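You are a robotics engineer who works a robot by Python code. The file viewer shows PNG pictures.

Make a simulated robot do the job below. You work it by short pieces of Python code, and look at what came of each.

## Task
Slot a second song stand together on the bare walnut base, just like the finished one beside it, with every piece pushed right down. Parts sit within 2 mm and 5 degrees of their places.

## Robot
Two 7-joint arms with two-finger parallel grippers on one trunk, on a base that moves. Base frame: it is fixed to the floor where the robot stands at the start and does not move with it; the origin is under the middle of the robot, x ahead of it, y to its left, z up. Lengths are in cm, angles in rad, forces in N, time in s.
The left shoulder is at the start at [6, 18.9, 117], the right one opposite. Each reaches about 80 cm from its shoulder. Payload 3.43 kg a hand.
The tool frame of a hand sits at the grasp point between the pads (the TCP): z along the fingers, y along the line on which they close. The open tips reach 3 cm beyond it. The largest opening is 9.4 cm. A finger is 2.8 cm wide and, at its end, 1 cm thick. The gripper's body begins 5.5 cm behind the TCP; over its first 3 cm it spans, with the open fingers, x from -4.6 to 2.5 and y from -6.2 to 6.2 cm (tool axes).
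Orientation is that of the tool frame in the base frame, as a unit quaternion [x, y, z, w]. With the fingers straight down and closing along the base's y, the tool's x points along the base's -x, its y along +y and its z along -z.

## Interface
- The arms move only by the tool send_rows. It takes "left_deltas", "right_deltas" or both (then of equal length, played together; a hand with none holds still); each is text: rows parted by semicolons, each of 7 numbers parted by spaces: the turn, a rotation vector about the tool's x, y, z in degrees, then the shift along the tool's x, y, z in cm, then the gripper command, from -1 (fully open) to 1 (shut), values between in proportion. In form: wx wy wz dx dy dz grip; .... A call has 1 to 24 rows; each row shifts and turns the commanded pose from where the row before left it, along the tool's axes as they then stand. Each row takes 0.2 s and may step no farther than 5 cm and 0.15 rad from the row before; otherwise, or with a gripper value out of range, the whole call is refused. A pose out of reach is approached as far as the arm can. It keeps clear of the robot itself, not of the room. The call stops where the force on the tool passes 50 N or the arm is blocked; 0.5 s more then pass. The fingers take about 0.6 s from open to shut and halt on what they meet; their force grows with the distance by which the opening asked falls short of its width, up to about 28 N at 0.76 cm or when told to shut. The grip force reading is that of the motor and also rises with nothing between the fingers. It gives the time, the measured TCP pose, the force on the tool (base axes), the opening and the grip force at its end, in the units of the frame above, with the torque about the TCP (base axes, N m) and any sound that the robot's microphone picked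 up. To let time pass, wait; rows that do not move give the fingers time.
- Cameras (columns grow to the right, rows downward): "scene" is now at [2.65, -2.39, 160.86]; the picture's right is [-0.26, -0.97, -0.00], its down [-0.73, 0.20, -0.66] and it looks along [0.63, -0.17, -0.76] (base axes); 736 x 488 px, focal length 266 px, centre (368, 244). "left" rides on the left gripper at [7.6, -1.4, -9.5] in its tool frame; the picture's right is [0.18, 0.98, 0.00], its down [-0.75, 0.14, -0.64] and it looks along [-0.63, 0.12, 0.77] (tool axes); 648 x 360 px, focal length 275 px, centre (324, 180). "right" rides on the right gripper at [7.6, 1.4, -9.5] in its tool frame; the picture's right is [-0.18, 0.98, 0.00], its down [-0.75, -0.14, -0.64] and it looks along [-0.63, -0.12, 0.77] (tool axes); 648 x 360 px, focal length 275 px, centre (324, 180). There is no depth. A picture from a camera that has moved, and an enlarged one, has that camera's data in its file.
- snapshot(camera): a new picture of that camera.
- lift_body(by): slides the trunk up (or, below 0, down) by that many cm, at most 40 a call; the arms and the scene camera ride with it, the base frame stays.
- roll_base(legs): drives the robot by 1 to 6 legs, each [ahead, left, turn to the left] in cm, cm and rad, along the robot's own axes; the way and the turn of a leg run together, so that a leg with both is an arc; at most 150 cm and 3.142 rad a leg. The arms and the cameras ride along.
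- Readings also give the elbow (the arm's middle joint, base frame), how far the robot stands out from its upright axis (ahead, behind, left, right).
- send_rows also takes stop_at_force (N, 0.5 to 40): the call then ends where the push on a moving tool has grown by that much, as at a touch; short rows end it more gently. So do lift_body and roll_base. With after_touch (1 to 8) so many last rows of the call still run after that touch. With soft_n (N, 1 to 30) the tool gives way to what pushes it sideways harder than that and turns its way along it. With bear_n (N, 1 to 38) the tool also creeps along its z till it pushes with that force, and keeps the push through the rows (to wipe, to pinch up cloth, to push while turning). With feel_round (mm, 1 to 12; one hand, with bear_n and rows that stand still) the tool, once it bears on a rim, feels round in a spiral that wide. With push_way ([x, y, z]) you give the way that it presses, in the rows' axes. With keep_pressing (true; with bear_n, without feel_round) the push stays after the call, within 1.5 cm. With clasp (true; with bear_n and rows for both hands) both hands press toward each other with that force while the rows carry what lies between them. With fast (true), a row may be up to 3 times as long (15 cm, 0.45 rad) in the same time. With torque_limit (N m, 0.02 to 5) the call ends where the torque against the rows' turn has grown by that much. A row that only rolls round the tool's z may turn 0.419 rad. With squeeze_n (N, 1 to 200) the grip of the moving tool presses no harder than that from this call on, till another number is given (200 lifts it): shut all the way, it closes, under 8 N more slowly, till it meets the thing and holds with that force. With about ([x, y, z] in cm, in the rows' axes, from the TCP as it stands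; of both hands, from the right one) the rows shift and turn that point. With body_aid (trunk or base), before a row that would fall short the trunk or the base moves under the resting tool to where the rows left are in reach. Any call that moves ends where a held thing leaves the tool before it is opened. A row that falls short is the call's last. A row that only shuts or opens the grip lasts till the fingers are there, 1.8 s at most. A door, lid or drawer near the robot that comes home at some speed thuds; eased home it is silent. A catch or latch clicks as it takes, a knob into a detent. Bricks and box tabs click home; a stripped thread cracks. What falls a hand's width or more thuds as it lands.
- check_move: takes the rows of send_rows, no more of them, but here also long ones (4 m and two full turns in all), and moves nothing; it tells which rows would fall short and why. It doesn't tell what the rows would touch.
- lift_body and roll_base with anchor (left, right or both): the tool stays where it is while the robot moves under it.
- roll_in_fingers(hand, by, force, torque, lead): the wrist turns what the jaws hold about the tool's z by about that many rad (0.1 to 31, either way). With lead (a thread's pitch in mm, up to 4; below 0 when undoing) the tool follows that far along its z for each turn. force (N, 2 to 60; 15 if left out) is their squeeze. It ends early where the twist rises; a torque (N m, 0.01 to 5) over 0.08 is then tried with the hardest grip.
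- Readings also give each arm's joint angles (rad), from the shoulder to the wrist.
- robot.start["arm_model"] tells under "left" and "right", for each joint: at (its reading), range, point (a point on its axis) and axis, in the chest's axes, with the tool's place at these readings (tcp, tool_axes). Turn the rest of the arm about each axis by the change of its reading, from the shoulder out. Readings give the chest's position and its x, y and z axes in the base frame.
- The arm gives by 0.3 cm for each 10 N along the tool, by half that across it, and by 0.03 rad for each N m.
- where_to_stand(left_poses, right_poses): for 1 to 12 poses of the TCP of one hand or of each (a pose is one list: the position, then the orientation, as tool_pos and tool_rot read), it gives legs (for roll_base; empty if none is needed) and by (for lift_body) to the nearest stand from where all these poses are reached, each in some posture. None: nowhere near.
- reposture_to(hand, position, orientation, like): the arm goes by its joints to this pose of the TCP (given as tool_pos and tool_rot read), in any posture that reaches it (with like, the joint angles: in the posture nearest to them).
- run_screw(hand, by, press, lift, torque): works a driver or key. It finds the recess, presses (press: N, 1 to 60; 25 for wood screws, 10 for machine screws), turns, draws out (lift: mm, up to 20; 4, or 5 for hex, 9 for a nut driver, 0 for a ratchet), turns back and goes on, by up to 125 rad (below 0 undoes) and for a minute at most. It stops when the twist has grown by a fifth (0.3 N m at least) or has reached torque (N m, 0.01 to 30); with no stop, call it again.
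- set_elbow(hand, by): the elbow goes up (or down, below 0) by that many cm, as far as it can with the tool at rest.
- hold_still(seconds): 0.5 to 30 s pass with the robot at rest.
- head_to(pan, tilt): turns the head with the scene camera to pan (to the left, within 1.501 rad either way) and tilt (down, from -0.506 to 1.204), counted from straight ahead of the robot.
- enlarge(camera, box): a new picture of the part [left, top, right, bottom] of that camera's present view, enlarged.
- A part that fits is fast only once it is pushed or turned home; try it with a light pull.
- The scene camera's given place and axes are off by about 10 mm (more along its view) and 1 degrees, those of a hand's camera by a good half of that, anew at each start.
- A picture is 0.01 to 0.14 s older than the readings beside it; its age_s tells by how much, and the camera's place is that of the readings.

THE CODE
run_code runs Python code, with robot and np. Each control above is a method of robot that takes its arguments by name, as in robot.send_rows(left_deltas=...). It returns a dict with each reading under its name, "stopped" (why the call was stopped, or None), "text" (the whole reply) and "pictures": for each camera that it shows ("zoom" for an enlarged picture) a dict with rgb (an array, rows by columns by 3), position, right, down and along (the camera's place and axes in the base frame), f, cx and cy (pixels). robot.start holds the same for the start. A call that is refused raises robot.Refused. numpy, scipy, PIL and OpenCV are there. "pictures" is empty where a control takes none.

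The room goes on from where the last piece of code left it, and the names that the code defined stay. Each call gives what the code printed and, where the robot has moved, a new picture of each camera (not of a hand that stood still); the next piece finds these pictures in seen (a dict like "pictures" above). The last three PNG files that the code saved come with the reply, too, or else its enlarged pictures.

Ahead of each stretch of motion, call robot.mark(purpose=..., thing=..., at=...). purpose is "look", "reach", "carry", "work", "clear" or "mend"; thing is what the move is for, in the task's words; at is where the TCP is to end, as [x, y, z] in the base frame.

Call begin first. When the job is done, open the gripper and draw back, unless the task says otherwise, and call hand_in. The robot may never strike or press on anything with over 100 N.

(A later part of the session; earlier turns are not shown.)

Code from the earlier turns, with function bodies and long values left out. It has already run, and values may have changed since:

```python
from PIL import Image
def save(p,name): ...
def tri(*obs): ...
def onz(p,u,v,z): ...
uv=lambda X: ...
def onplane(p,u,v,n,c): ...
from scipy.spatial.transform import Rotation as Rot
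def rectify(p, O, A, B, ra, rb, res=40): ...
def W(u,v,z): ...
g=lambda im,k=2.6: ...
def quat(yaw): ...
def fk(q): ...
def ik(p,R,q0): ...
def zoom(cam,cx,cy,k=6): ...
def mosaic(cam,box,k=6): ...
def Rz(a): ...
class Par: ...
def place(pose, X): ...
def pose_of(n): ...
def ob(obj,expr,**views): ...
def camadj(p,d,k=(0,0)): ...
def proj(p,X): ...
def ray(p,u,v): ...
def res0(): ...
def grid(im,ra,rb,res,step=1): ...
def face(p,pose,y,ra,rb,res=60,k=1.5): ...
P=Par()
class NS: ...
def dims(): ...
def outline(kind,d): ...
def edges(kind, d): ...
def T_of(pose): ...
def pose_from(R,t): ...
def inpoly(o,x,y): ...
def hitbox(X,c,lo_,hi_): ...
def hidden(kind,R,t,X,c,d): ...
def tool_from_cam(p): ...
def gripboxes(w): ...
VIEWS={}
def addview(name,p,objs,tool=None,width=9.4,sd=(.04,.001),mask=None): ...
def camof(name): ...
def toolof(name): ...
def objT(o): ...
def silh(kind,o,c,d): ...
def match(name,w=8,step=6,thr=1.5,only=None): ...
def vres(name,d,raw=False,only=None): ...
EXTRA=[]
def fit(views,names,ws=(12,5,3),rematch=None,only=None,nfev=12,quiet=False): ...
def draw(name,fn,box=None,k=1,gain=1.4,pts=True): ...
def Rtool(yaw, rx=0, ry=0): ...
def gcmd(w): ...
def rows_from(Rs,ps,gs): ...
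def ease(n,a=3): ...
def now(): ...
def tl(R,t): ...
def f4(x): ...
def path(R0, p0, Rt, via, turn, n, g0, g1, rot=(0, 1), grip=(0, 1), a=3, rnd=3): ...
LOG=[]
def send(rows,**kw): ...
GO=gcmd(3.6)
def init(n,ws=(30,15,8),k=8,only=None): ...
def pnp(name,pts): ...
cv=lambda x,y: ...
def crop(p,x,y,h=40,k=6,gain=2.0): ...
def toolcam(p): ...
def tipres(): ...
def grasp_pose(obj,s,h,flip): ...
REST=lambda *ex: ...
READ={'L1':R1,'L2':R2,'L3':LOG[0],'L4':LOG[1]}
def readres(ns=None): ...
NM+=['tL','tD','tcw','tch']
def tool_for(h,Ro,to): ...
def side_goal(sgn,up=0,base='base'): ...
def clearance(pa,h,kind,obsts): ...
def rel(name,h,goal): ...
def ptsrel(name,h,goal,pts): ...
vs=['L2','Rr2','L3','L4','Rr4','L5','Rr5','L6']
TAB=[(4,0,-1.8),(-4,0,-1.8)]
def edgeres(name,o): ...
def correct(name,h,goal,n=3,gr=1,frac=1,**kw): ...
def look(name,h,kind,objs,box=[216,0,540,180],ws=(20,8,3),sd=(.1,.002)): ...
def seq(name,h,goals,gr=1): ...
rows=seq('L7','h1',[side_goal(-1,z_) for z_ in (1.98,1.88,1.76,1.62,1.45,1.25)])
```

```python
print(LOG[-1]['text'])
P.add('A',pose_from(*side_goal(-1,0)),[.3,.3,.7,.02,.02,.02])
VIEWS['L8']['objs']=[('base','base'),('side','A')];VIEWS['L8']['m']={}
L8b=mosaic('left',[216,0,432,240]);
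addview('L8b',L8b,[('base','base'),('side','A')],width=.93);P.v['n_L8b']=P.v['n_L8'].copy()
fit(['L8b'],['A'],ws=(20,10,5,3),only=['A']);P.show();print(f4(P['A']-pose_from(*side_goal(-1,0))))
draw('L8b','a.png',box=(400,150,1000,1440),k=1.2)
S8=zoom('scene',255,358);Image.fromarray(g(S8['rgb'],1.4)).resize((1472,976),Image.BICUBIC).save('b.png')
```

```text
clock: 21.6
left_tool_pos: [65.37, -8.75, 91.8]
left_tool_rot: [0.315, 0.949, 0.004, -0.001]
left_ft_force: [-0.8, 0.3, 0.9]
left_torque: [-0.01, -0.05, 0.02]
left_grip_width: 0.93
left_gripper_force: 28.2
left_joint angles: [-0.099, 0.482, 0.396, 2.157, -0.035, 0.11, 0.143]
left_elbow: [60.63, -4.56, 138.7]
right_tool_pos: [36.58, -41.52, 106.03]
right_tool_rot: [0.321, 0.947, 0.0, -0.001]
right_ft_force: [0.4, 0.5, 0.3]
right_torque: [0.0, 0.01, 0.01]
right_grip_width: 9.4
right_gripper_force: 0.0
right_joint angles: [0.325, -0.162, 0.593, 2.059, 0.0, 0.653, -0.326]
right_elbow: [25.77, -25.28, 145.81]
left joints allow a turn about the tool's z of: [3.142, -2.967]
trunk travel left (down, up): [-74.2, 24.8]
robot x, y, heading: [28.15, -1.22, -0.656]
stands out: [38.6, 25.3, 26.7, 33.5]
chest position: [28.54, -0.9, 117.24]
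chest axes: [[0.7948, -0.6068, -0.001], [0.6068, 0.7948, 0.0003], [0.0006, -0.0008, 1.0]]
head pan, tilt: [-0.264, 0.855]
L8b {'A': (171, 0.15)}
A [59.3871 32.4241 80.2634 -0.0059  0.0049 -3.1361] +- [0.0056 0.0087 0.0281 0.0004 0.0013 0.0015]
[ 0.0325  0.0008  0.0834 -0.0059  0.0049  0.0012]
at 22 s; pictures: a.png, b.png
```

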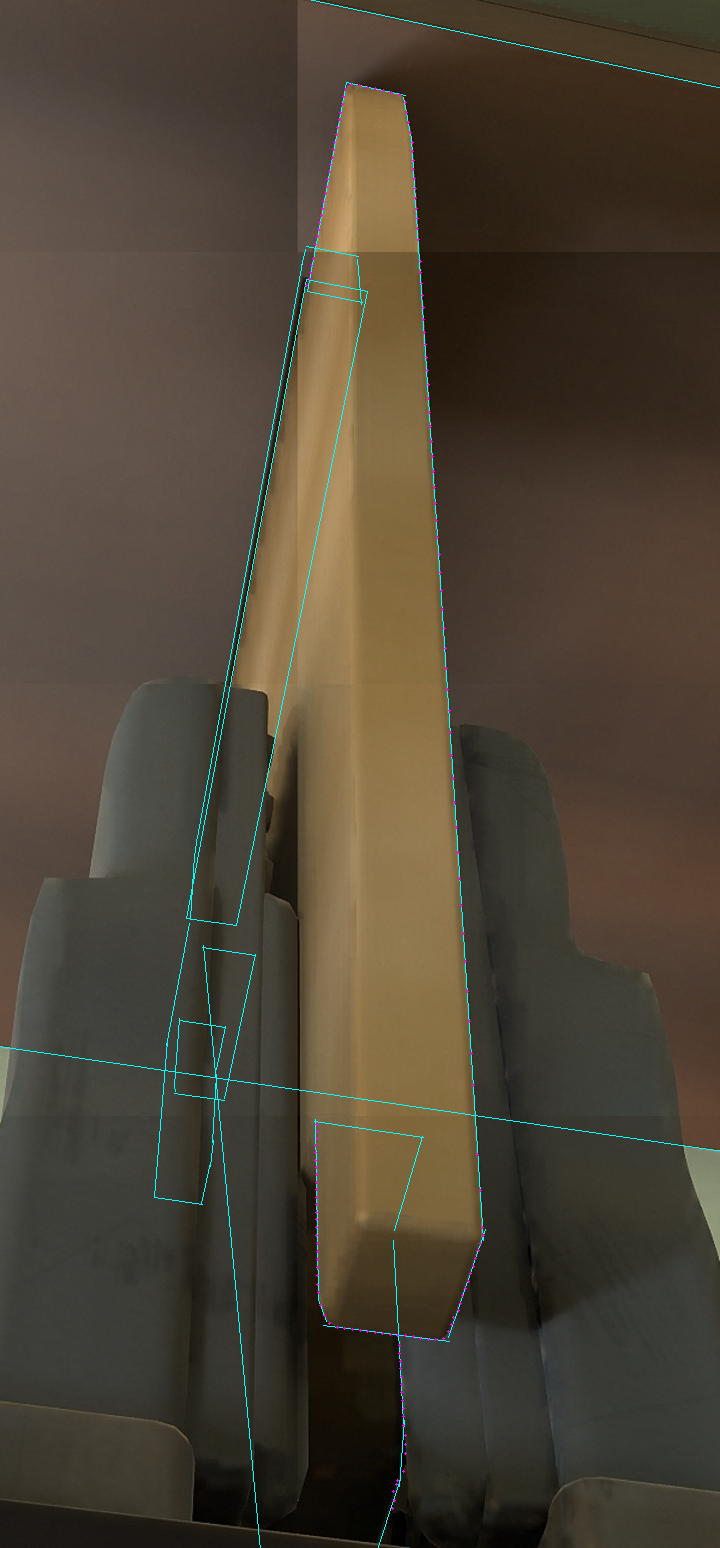

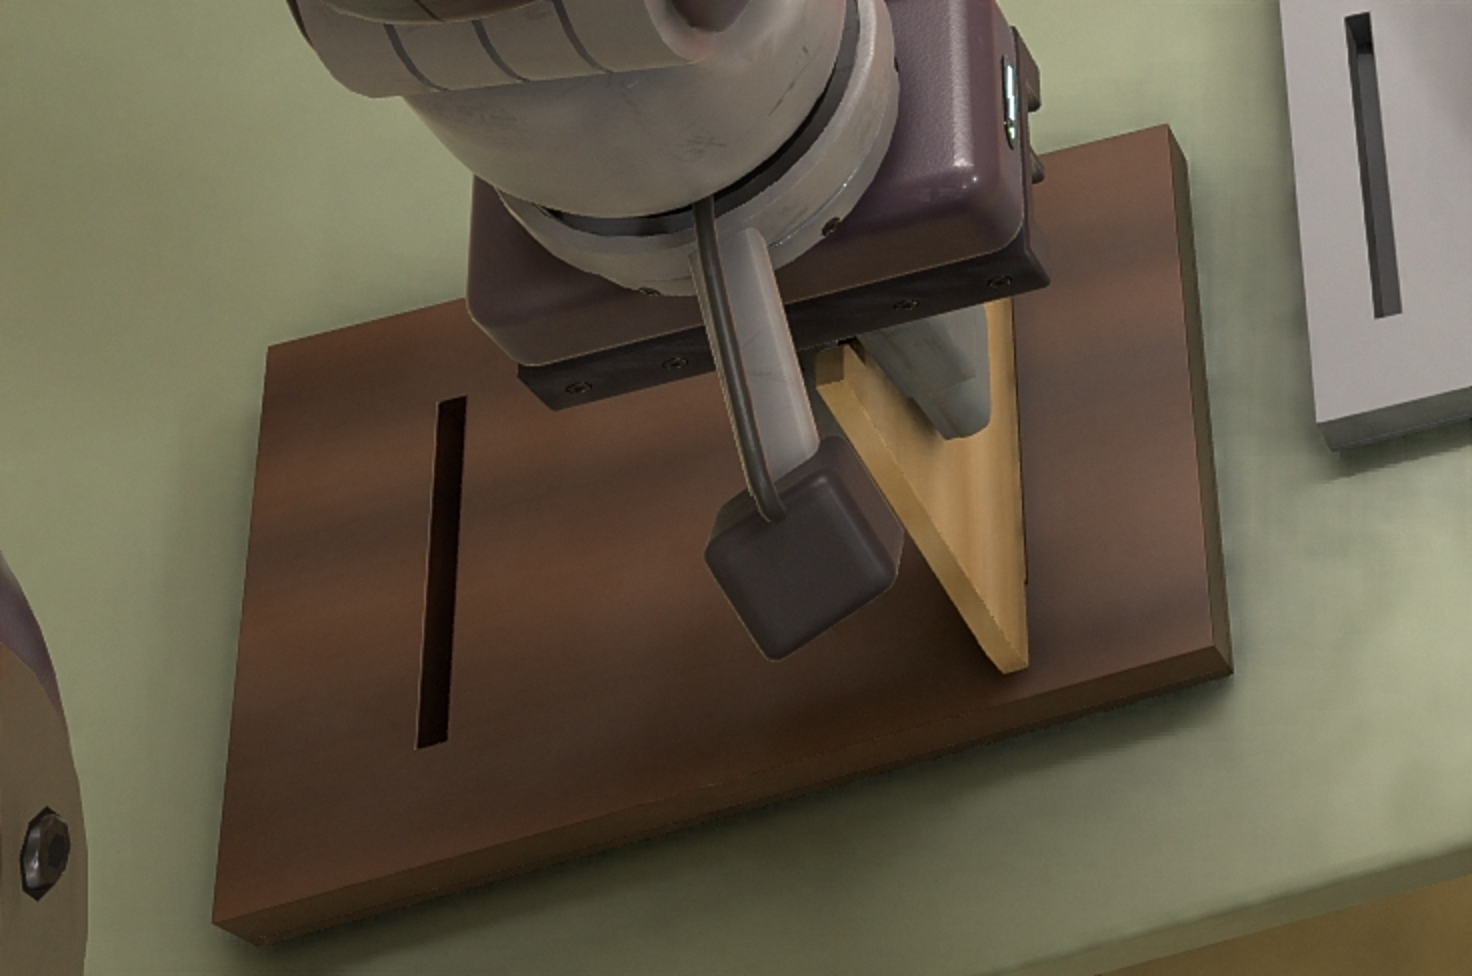

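```python
c=toolcam(L8b);cv8=lambda x,y:(400+x/1.2,150+y/1.2)
for nm,q in dict(tip=(268,692),bump=(275,740),padmid=(268,890),sheath=(297,915),sheathtop=(308,1465),padtop=(262,1480),rtip=(462,725)).items():
    print(nm,f4(onplane(c,*cv8(*q),np.array([1.,0,0]),1.43)))
print(c['position'])
Image.fromarray(g(L8b['rgb'][650:1440,400:1050],2.2)).resize((1300,1580),Image.BICUBIC).save('a.png')
```

```text
tip [ 1.43   -0.5597  3.0375]
bump [ 1.43   -0.5025  2.3345]
padmid [ 1.43   -0.536   0.3794]
sheath [ 1.43   -0.3478  0.1469]
sheathtop [ 1.43   -0.3077 -4.3288]
padtop [ 1.43   -0.5203 -4.4497]
rtip [1.43   0.9226 3.0445]
[  8.32  -1.7  -10.28]
at 22 s; pictures: a.png
```

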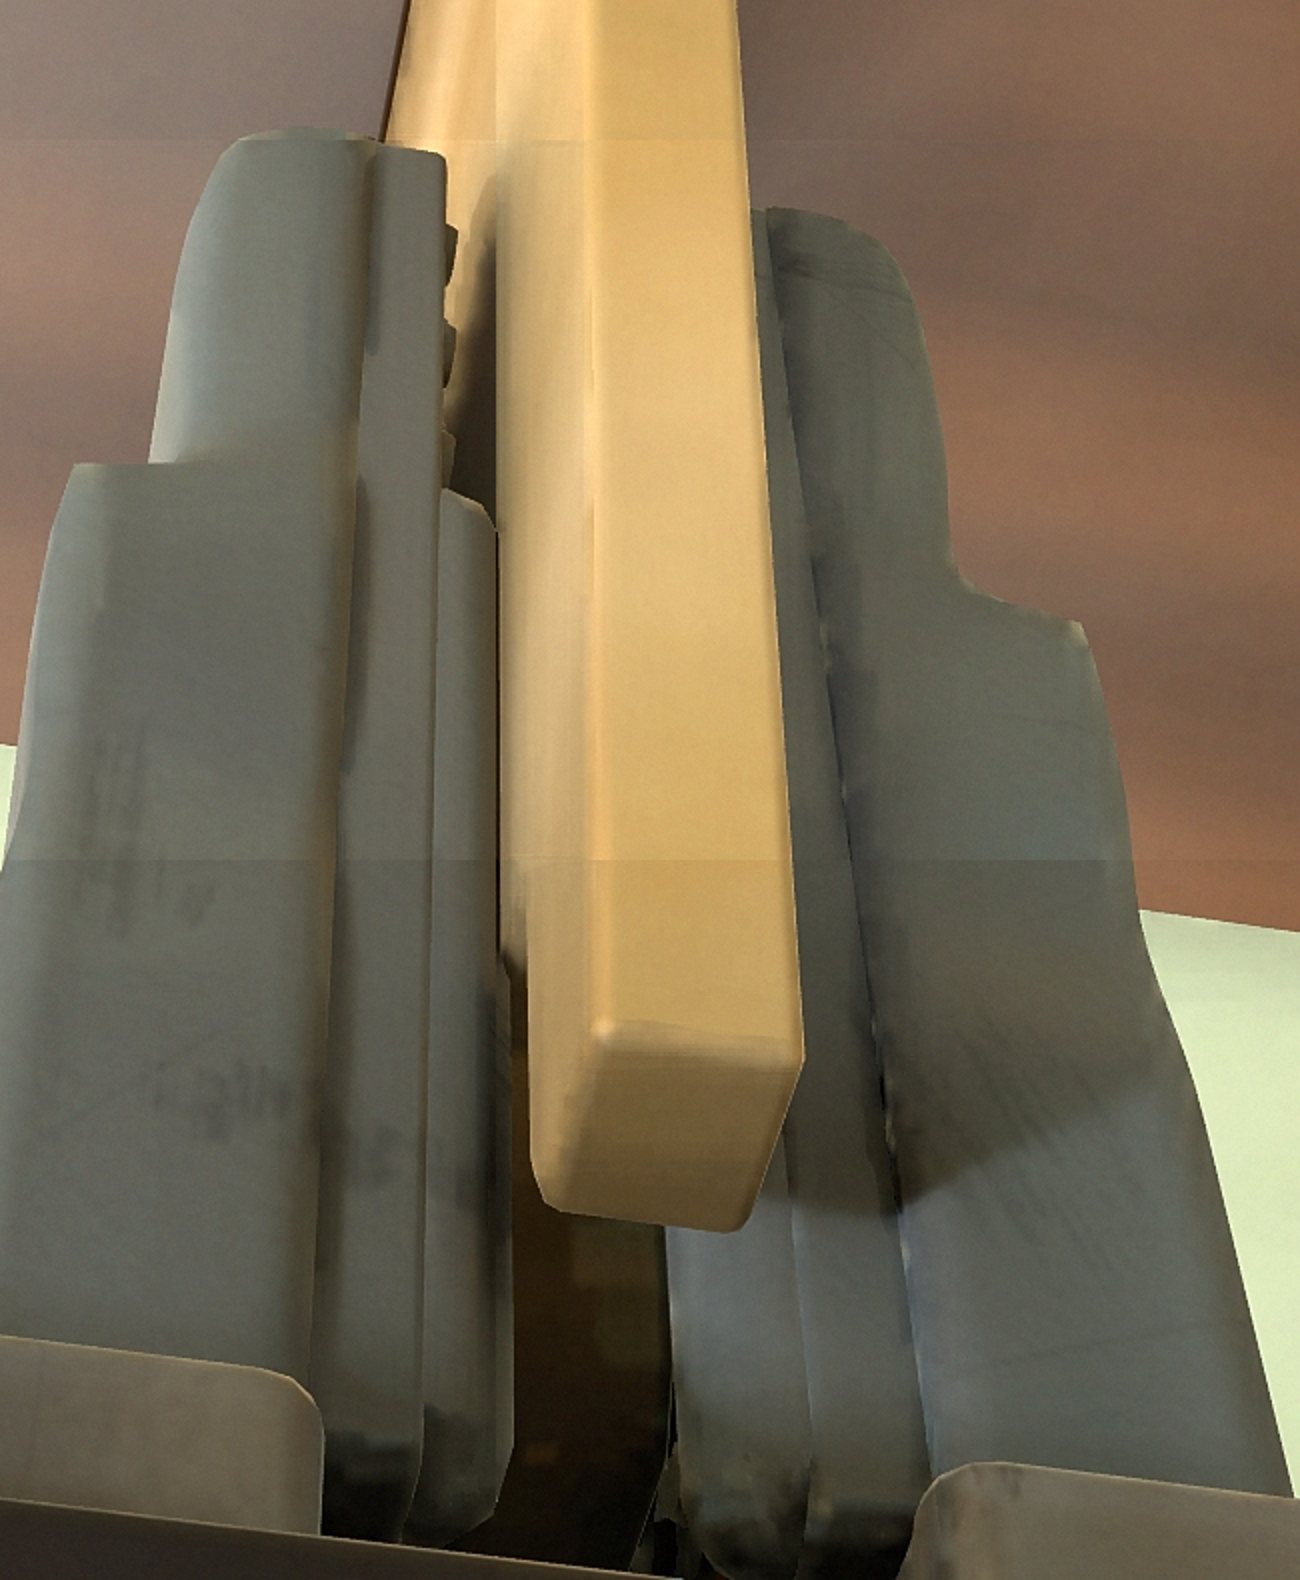

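```python
R0,p0=toolof('L8')
robot.mark(purpose='work',thing='first side piece, pushed right down into the base',at=list(p0-[0,0,.3]))
r=send('; '.join(['0 0 0 0 0 0.18 1']*5),stop_at_force=18)
look('L9',None,None,[('base','base')],box=[216,0,540,240])
P.add('A9',P['A'],[.3,.3,.7,.02,.02,.02]);VIEWS['L9']['objs'].append(('side','A9'))
fit(['L9'],['A9'],ws=(12,5,3),only=['A9']);print(f4(P['A9']-pose_from(*side_goal(-1,0))))
draw('L9','a.png',box=(400,150,1000,1440),k=1.2)
```

```text
stopped stopped in row 5 (left hand): the force on the tool changed by as much as was asked; the commanded pose now lies on the row's line, as far along as the tool got | t 23.4 | F(uvz) [0.46 0.22 1.9 ] | M [ 0.06 -0.1   0.04] | grip 0.93 27.9
 read [57.4751 32.2242 91.47    0.0038  0.0013  0.0031] q [-0.099, 0.487, 0.403, 2.152, -0.042, 0.099, 0.152]
  left joints allow a turn about the tool's z of: [3.142, -2.967]
  stopped in row 5 (left hand): the force on the tool changed by as much as was asked; the commanded pose now lies on the row's line, as far along as the tool got
L9 {'base': (362, 0.23)} tool [57.2575 32.3108 91.2725  0.0057  0.0004  0.0045]
L9 {'base': (362, 0.23), 'A9': (167, 0.13)}
[ 0.0392 -0.0207  0.0399 -0.0079  0.0018 -0.0007]
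at 23 s; pictures: scene, a.png
```

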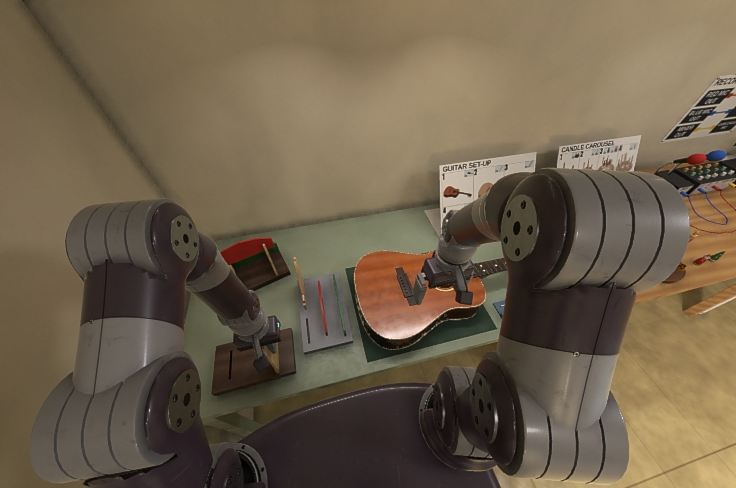

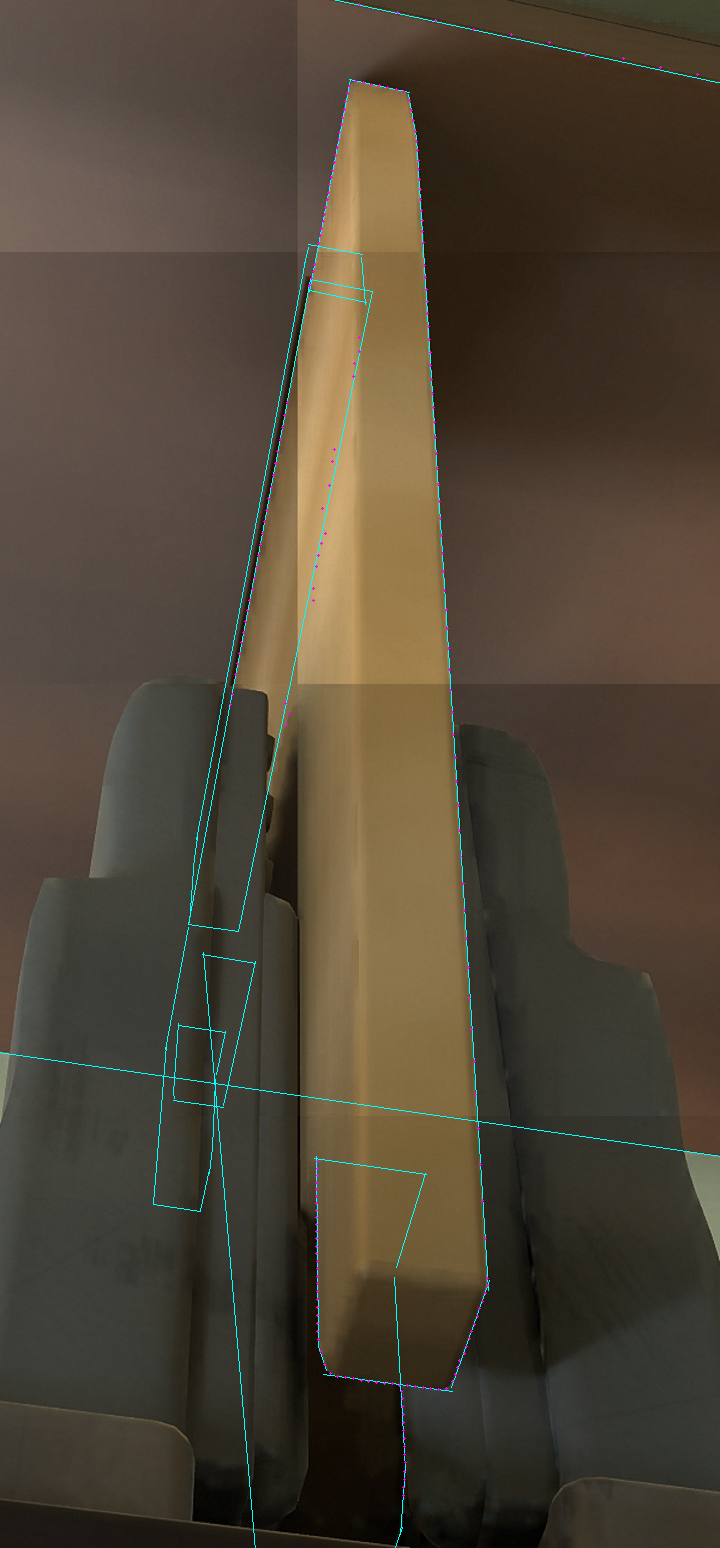

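```python
R0,p0=toolof('L9')
robot.mark(purpose='work',thing='first side piece, light pull to check the fit',at=list(p0+[0,0,.3]))
r=send('; '.join(['0 0 0 0 0 -0.12 1']*3+['0 0 0 0 0 0 1']*3),stop_at_force=5)
P.add('A10',P['A9'],[.3,.3,.7,.02,.02,.02])
p=mosaic('left',[0,0,648,240]);addview('L10',p,[('base','base'),('side','A10'),('rack','rack'),('red','rd'),('green','gr')],width=.93,sd=(.1,.002))
init('L10',only=['rack','rd','gr'],ws=(20,8,3));print('by rack',f4(tl(*toolof('L10'))))
init('L10',only=['base'],ws=(20,8,3));print('by base',f4(tl(*toolof('L10'))))
fit(['L10'],['A10'],ws=(25,12,5,3),only=['A10']);print(f4(P['A10']-pose_from(*side_goal(-1,0))))
draw('L10','a.png',box=(1696,150,2296,1440),k=1.2)
```

```text
stopped None | t 24.8 | F(uvz) [-0.42 -0.44 -0.1 ] | M [-0.05  0.02  0.  ] | grip 0.93 28.0
 read [57.467  32.3682 91.7     0.0025  0.0051  0.005 ] q [-0.094, 0.483, 0.398, 2.155, -0.017, 0.11, 0.122]
  left_mean force: [-0.3, -0.59, -0.61]
  left joints allow a turn about the tool's z of: [3.142, -2.967]
by rack [57.296  32.4465 91.5434  0.0014  0.006   0.0038]
by base [57.2686 32.4095 91.5166  0.0028  0.0051  0.0037]
L10 {'rack': (128, 2.41), 'rd': (112, 0.71), 'gr': (67, 1.43), 'base': (348, 0.19), 'A10': (154, 0.15)}
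[ 0.0002  0.0048  0.2768 -0.0025 -0.0018 -0.0027]
at 25 s; pictures: scene, a.png
```

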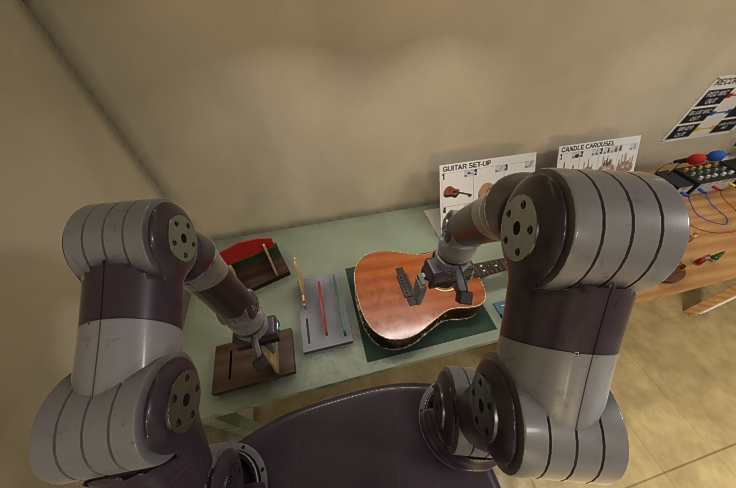

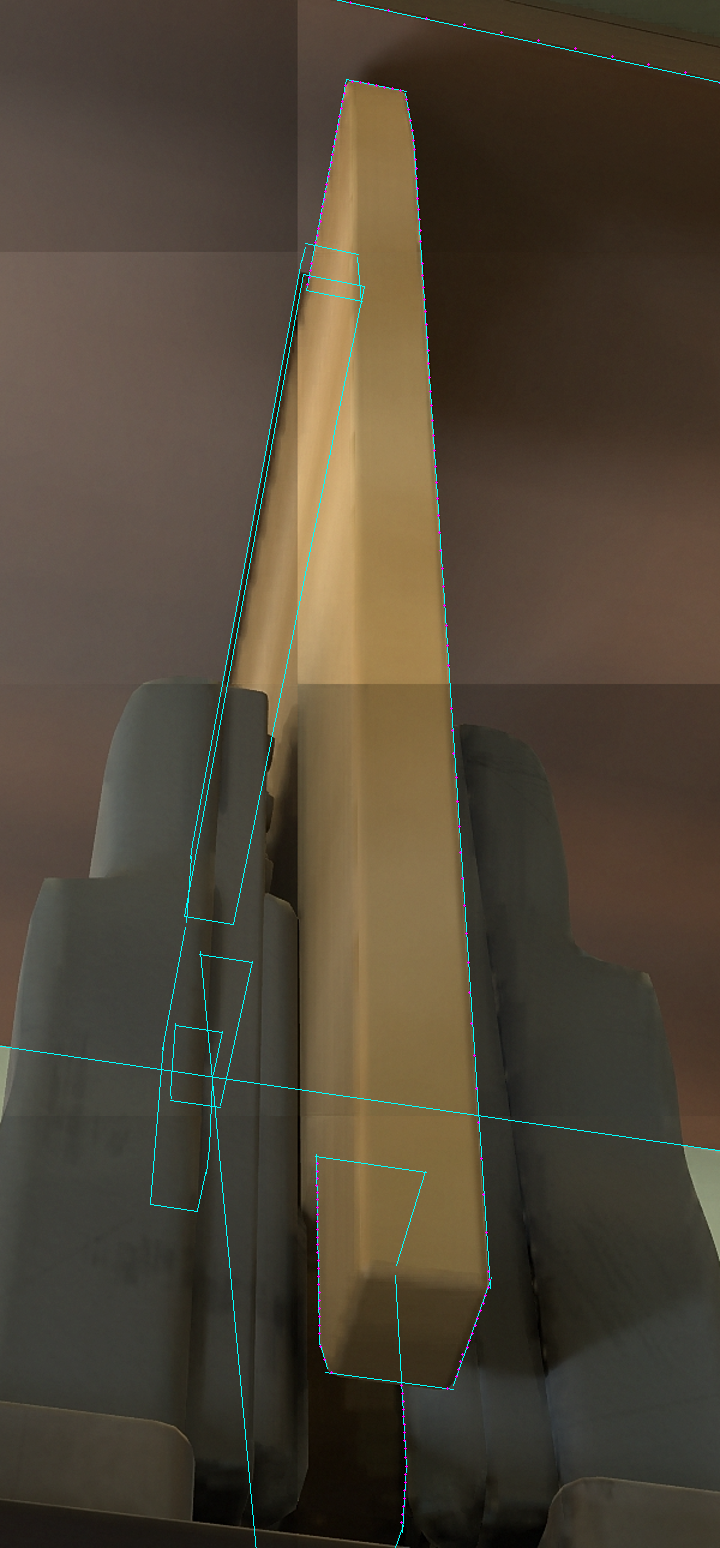

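```python
R0,p0=toolof('L10')
robot.mark(purpose='work',thing='first side piece, pushed right down into the base',at=list(p0-[0,0,.4]))
r=send('; '.join(['0 0 0 0 0 0.25 1']*5),stop_at_force=18)
R0=Rot.from_quat(r['left_tool_rot']).as_matrix();p0=np.r_[p0[:2],r['left_tool_pos'][2]-.18]
robot.mark(purpose='clear',thing='first side piece',at=list(np.r_[p0[:2],100]))
rows='0 0 0 0 0 0 %.3f; '%GO+rows_from(*path(R0,p0,R0,[np.r_[uv(p0)[:2],100]],0,5,GO,GO,a=2))
r=send(rows);p0=np.r_[p0[:2],100]
Rg,pg=grasp_pose('s2',2.2,10.3,True);print(uv(pg))
rows=rows_from(*path(R0,p0,Rg,[[66,28,103],uv(pg)+[-1.5,.7,11.5],uv(pg)+[0,0,9.3]],-np.pi,24,GO,GO))
print(robot.check_move(left_deltas=rows)['text'])
```

```text
stopped stopped in row 5 (left hand): the force on the tool changed by as much as was asked; the commanded pose now lies on the row's line, as far along as the tool got | t 26.3 | F(uvz) [0.12 0.34 2.  ] | M [ 0.07 -0.04  0.01] | grip 0.93 28.1
 read [57.429  32.3522 91.33    0.007  -0.0019  0.005 ] q [-0.099, 0.483, 0.41, 2.152, -0.061, 0.094, 0.173]
  left joints allow a turn about the tool's z of: [3.142, -2.967]
  stopped in row 5 (left hand): the force on the tool changed by as much as was asked; the commanded pose now lies on the row's line, as far along as the tool got
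stopped None | t 28.2 | F(uvz) [-0.22 -0.04 -0.7 ] | M [ 0.   -0.02  0.03] | grip 3.54 0.1
 read [ 57.481   32.3662 100.3     -0.0013   0.0101   0.0031] q [-0.087, 0.258, 0.267, 2.232, 0.002, 0.391, 0.096]
  left joints allow a turn about the tool's z of: [2.967, -2.793]
[79.43 22.58 90.11]
every row is in reach
at 28 s; pictures: scene, left
```

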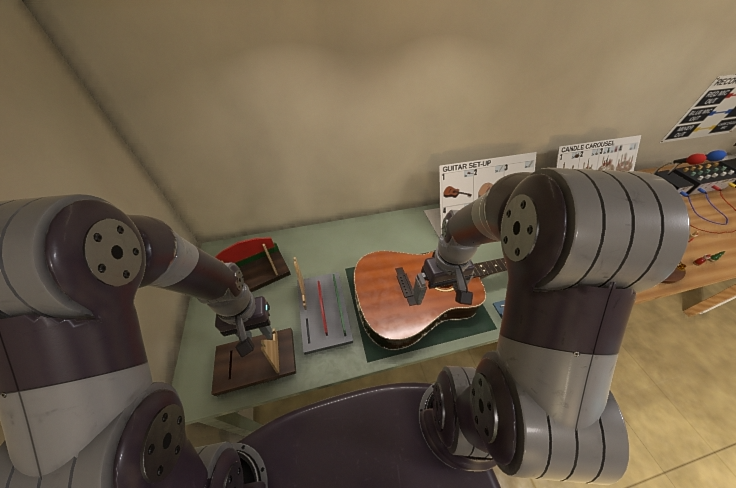

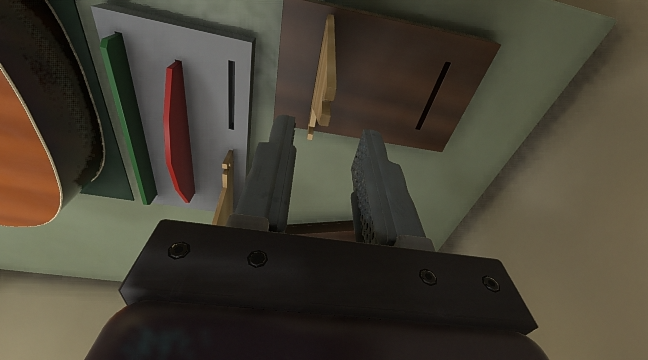

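```python
P.add('A',pose_from(*side_goal(-1,0)),[.3,.3,.7,.04,.02,.02])
p=mosaic('left',[0,0,540,240]);addview('L11',p,[('base','base'),('side','A'),('rack','rack'),('red','rd'),('green','gr'),('side','s2')],width=3.54,sd=(.1,.002));READ['L11']=LOG[-1]
init('L11',only=['rack','rd','gr'],ws=(20,8,3));print('by rack',f4(tl(*toolof('L11'))))
init('L11',only=['base'],ws=(20,8,3));print('by base',f4(tl(*toolof('L11'))))
def scan(name,o,idx,vals,w=4):
    best=None
    for x in vals:
        P.v[o][idx]=x;match(name,w,only=[o]);r_=vres(name,dims(),True,only=[o]).get(o,np.zeros(0));sc=np.exp(-(r_/2.5)**2).sum()
        if best is None or sc>best[0]:best=(sc,x)
    P.v[o][idx]=best[1];return best
print(scan('L11','A',3,np.arange(-.05,.05,.003)))
fit(['L11'],['A'],ws=(10,5,3),only=['A']);print(f4(P['A']-pose_from(*side_goal(-1,0))))
draw('L11','a.png',box=(1600,0,2300,900),k=1.5,pts=False)
```

```text
by rack [ 57.4121  32.5901 100.2716  -0.0014   0.0088   0.004 ]
by base [ 57.3725  32.5373 100.2247   0.0002   0.0076   0.0043]
(np.float64(162.5419294652783), np.float64(0.0010000000000000425))
L11 {'rack': (139, 1.44), 'rd': (153, 0.37), 'gr': (91, 1.11), 'base': (329, 0.18), 'A': (186, 0.18)}
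[ 0.042   0.0077 -0.0179  0.0001  0.0018 -0.    ]
at 28 s; pictures: a.png
```

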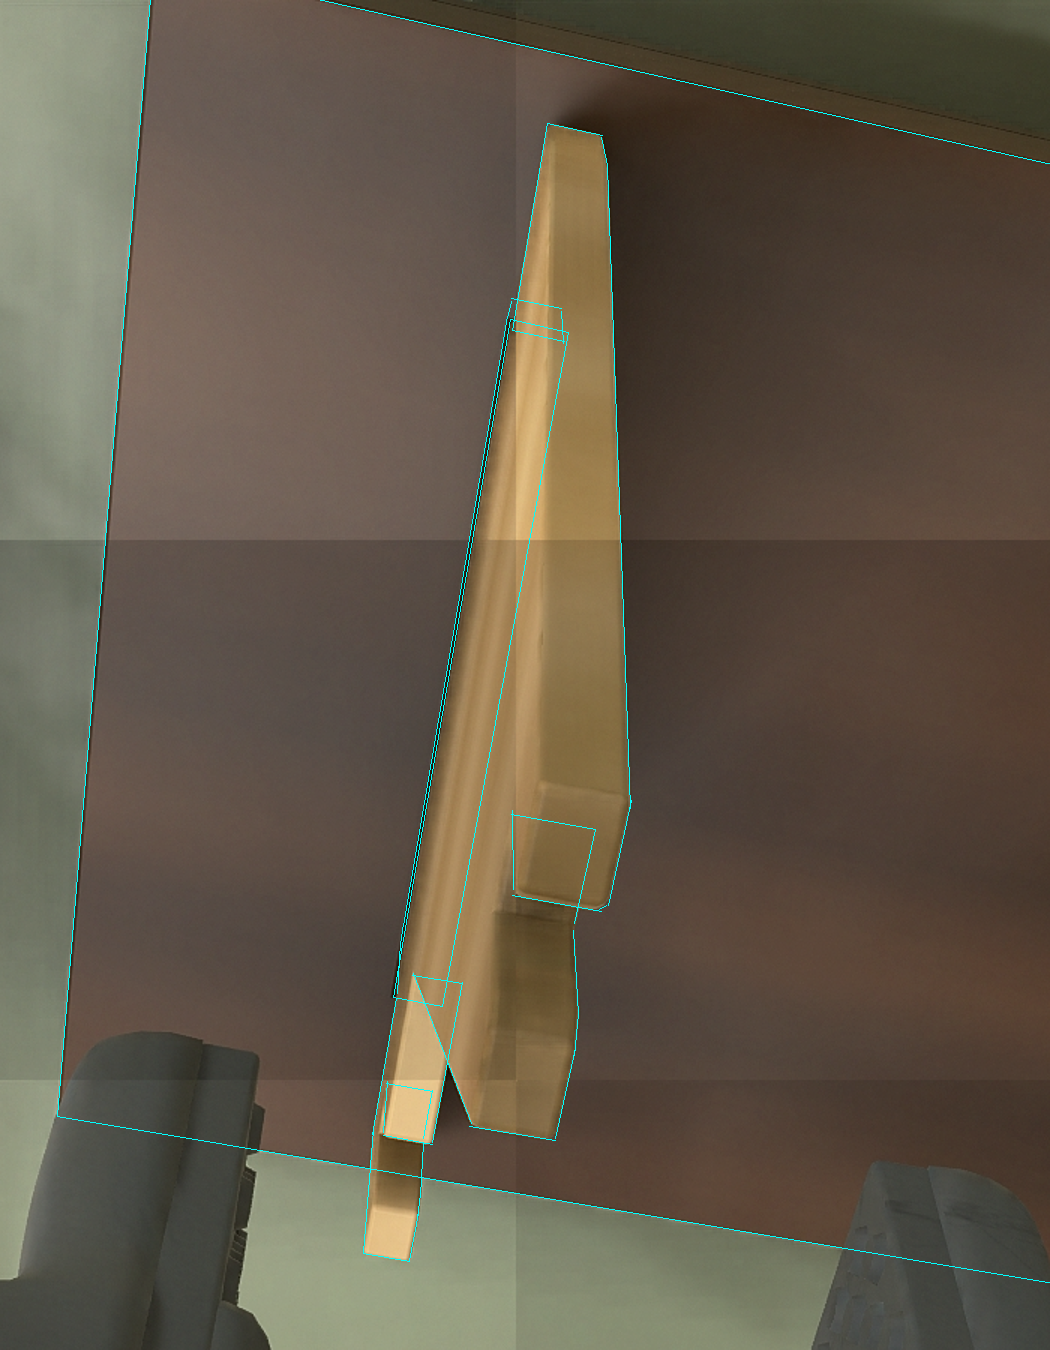

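```python
init('L11',only=['rack','rd','gr','base'],ws=(5,3));R0,p0=toolof('L11')
robot.mark(purpose='reach',thing='second wooden side piece in the rack',at=list(pg))
rows=rows_from(*path(R0,p0,Rg,[[66,28.5,102],uv(pg)+[-2,.8,11],uv(pg)+[0,0,9.3]],-np.pi,24,GO,GO))
ck=robot.check_move(left_deltas=rows)['text'];print(ck)
if 'every row' in ck:
    r=send(rows)
    look('L12',None,None,REST('s1','base'),box=[216,0,540,240],ws=(30,15,6,3))
    draw('L12','a.png',k=.8)
```

```text
every row is in reach
stopped None | t 33.5 | F(uvz) [-0.52  0.36 -0.5 ] | M [ 0.01 -0.01 -0.01] | grip 3.54 0.1
 read [79.5422 22.4198 99.49   -0.0019 -0.0006  3.1193] q [-0.241, 0.923, 0.03, 1.244, 0.002, 0.939, -2.916]
  left joints allow a turn about the tool's z of: [0.0, -5.934]
L12 {'rack': (162, 0.35), 's2': (185, 0.49), 'rd': (94, 0.19), 'gr': (42, 0.16)} tool [79.794  22.4189 99.4679 -0.002  -0.0011  3.1196]
at 33 s; pictures: scene, left, a.png
```

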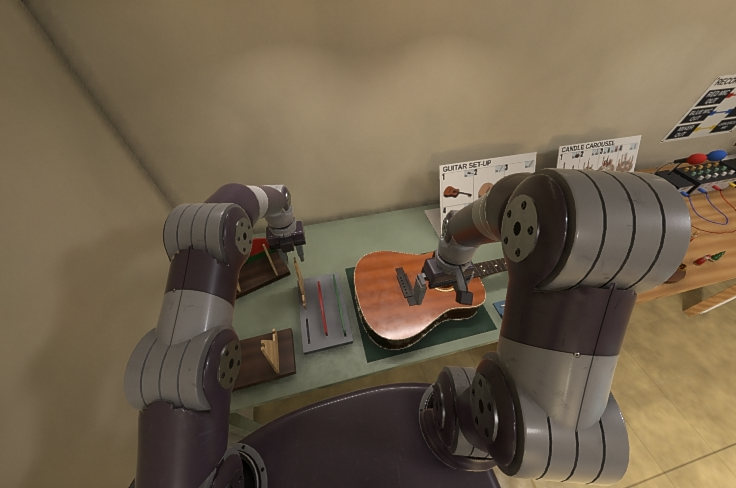

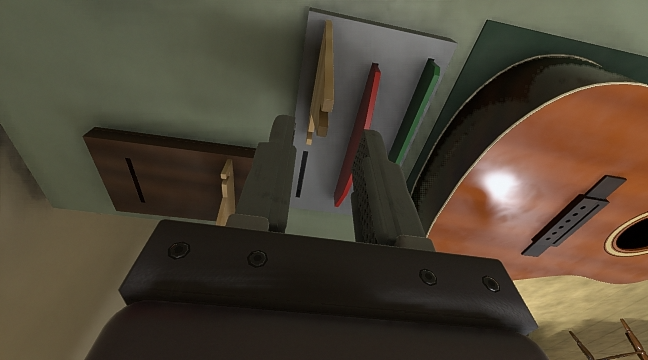

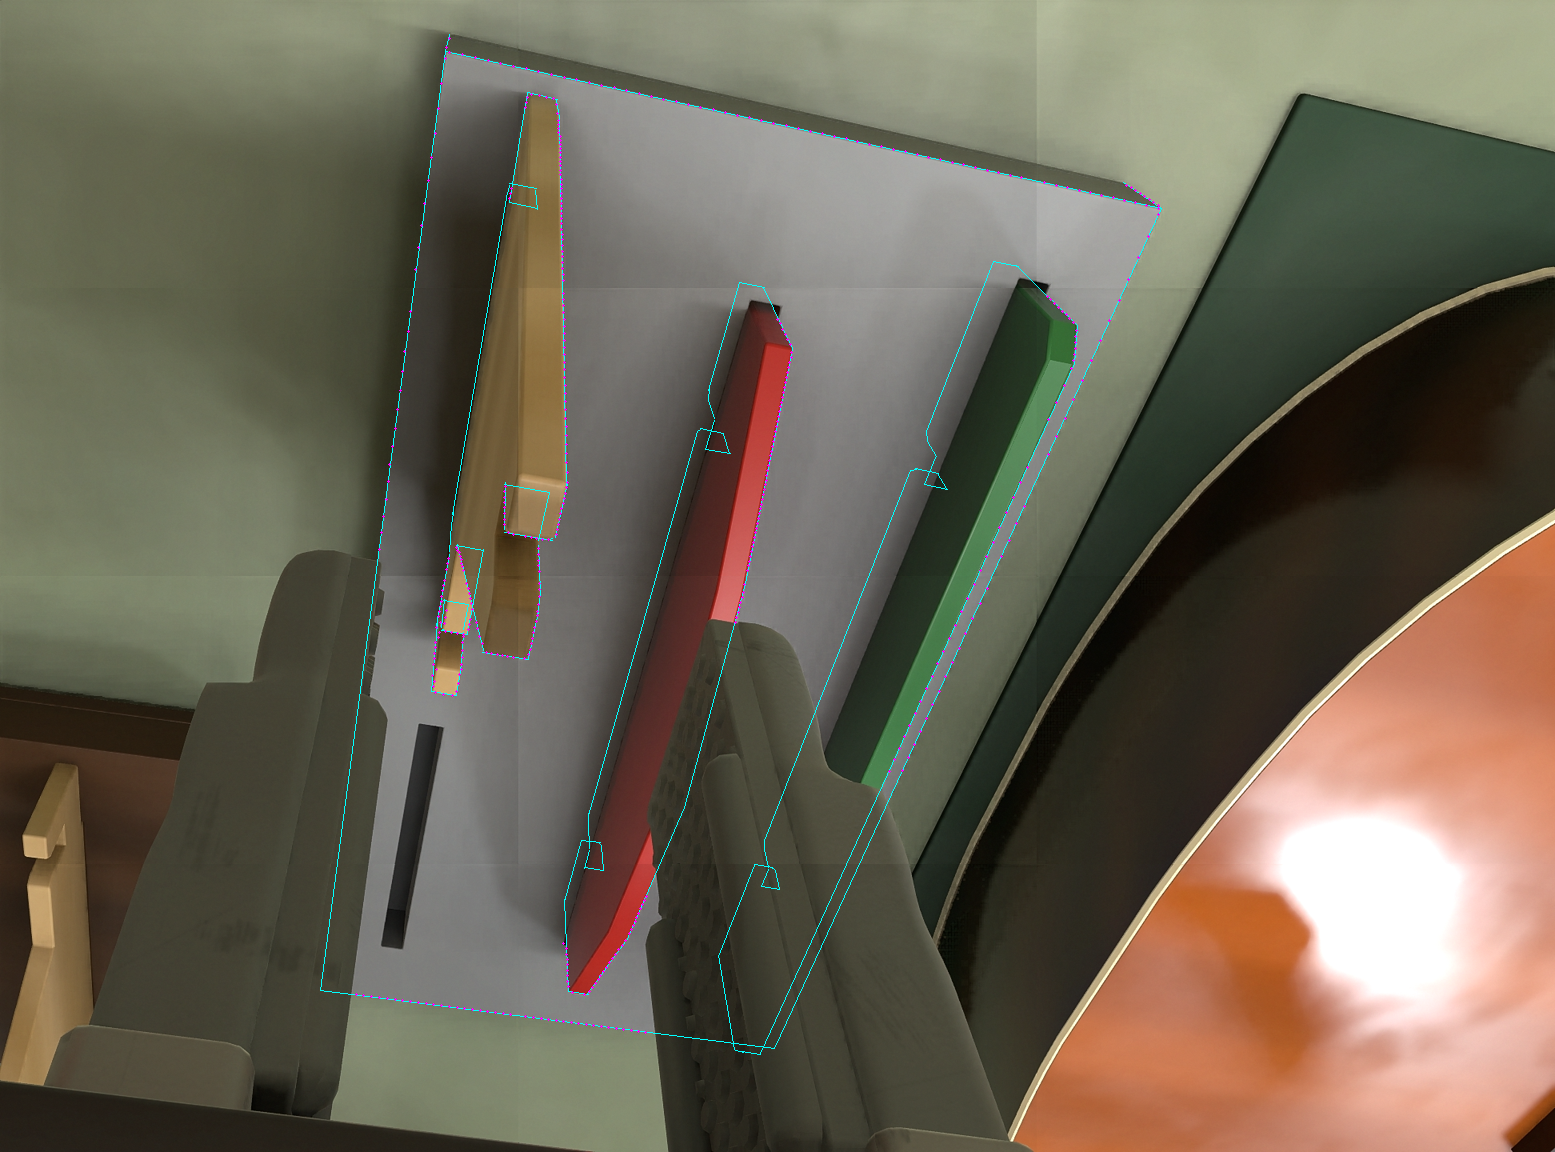

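```python
R0,p0=toolof('L12')
Rg,pg=grasp_pose('s2',2.2,10.3,True)
rows=rows_from(*path(R0,p0,Rg,[uv(pg)+[0,0,3],uv(pg)],0,7,GO,GO))+'; 0 0 0 0 0 0 1'
r=send(rows)
if r['stopped'] is None and .4<r['left_grip_width']<1.1 and np.linalg.norm(r['left_ft_force'])<6:
    robot.mark(purpose='carry',thing='second wooden side piece to the left slot of the base',at=list(W(57.1,45.6,90.4)))
    r=send(rows_from(*path(Rg,pg,Rg,[uv(pg)+[0,0,3.6]],0,5,1,1,a=2)))
    P.add('h2',[-2.2,0,-10.3,0,0,0],[.3,.03,.3,.003,.01,.003])
    look('L13','h2','side',REST('s1','s2','base'),box=[216,0,540,240],ws=(30,15,6,3))
    Rr13=mosaic('right',[486,0,648,270],4)
    addview('Rr13',Rr13,REST('s1','s2','base')+[('side',('h2','L13'))],tool=toolof('L13'),width=.9,sd=(.1,.002),mask=lambda x,y:y>595+1.15*x)
    init('Rr13',only=['rack','rd','gr'],ws=(14,6,3))
    fit(['L13','Rr13'],['h2'],ws=(25,12,6,3),only=[('h2','L13')]);P.show()
    draw('L13','a.png',k=.8);draw('Rr13','b.png')
```

```text
stopped None | t 35.7 | F(uvz) [-0.56 -0.92  0.9 ] | M [-0.02 -0.03 -0.02] | grip 0.95 28.1
 read [79.3222 22.4297 90.14    0.0044 -0.0007  3.1212] q [-0.243, 1.075, 0.101, 1.196, -0.009, 0.771, -2.906]
  left joints allow a turn about the tool's z of: [0.0, -5.934]
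stopped None | t 37.1 | F(uvz) [-0.26 -0.32 -0.9 ] | M [ 0.01  0.02 -0.02] | grip 0.95 28.0
 read [79.2802 22.3857 93.69    0.0044 -0.0007  3.1193] q [-0.244, 1.002, 0.089, 1.229, -0.007, 0.826, -2.908]
  left joints allow a turn about the tool's z of: [0.0, -5.934]
L13 {'rack': (106, 0.51), 'rd': (75, 0.12), 'gr': (62, 0.35), 'h2': (153, 0.86)} tool [79.3617 22.4914 93.5249  0.0053  0.0008  3.1203]
L13 {'rack': (106, 0.51), 'rd': (75, 0.12), 'gr': (62, 0.35), 'h2': (165, 0.49)}
Rr13 {'rack': (125, 0.09), 'rd': (101, 0.15), 'gr': (55, 0.12), 'h2': (158, 0.32)}
h2 [ -2.237   -0.0109 -10.1638  -0.0004   0.0022   0.0015] +- [0.0033 0.0031 0.0054 0.0002 0.0005 0.0007]
at 37 s; pictures: scene, left, a.png, b.png
```

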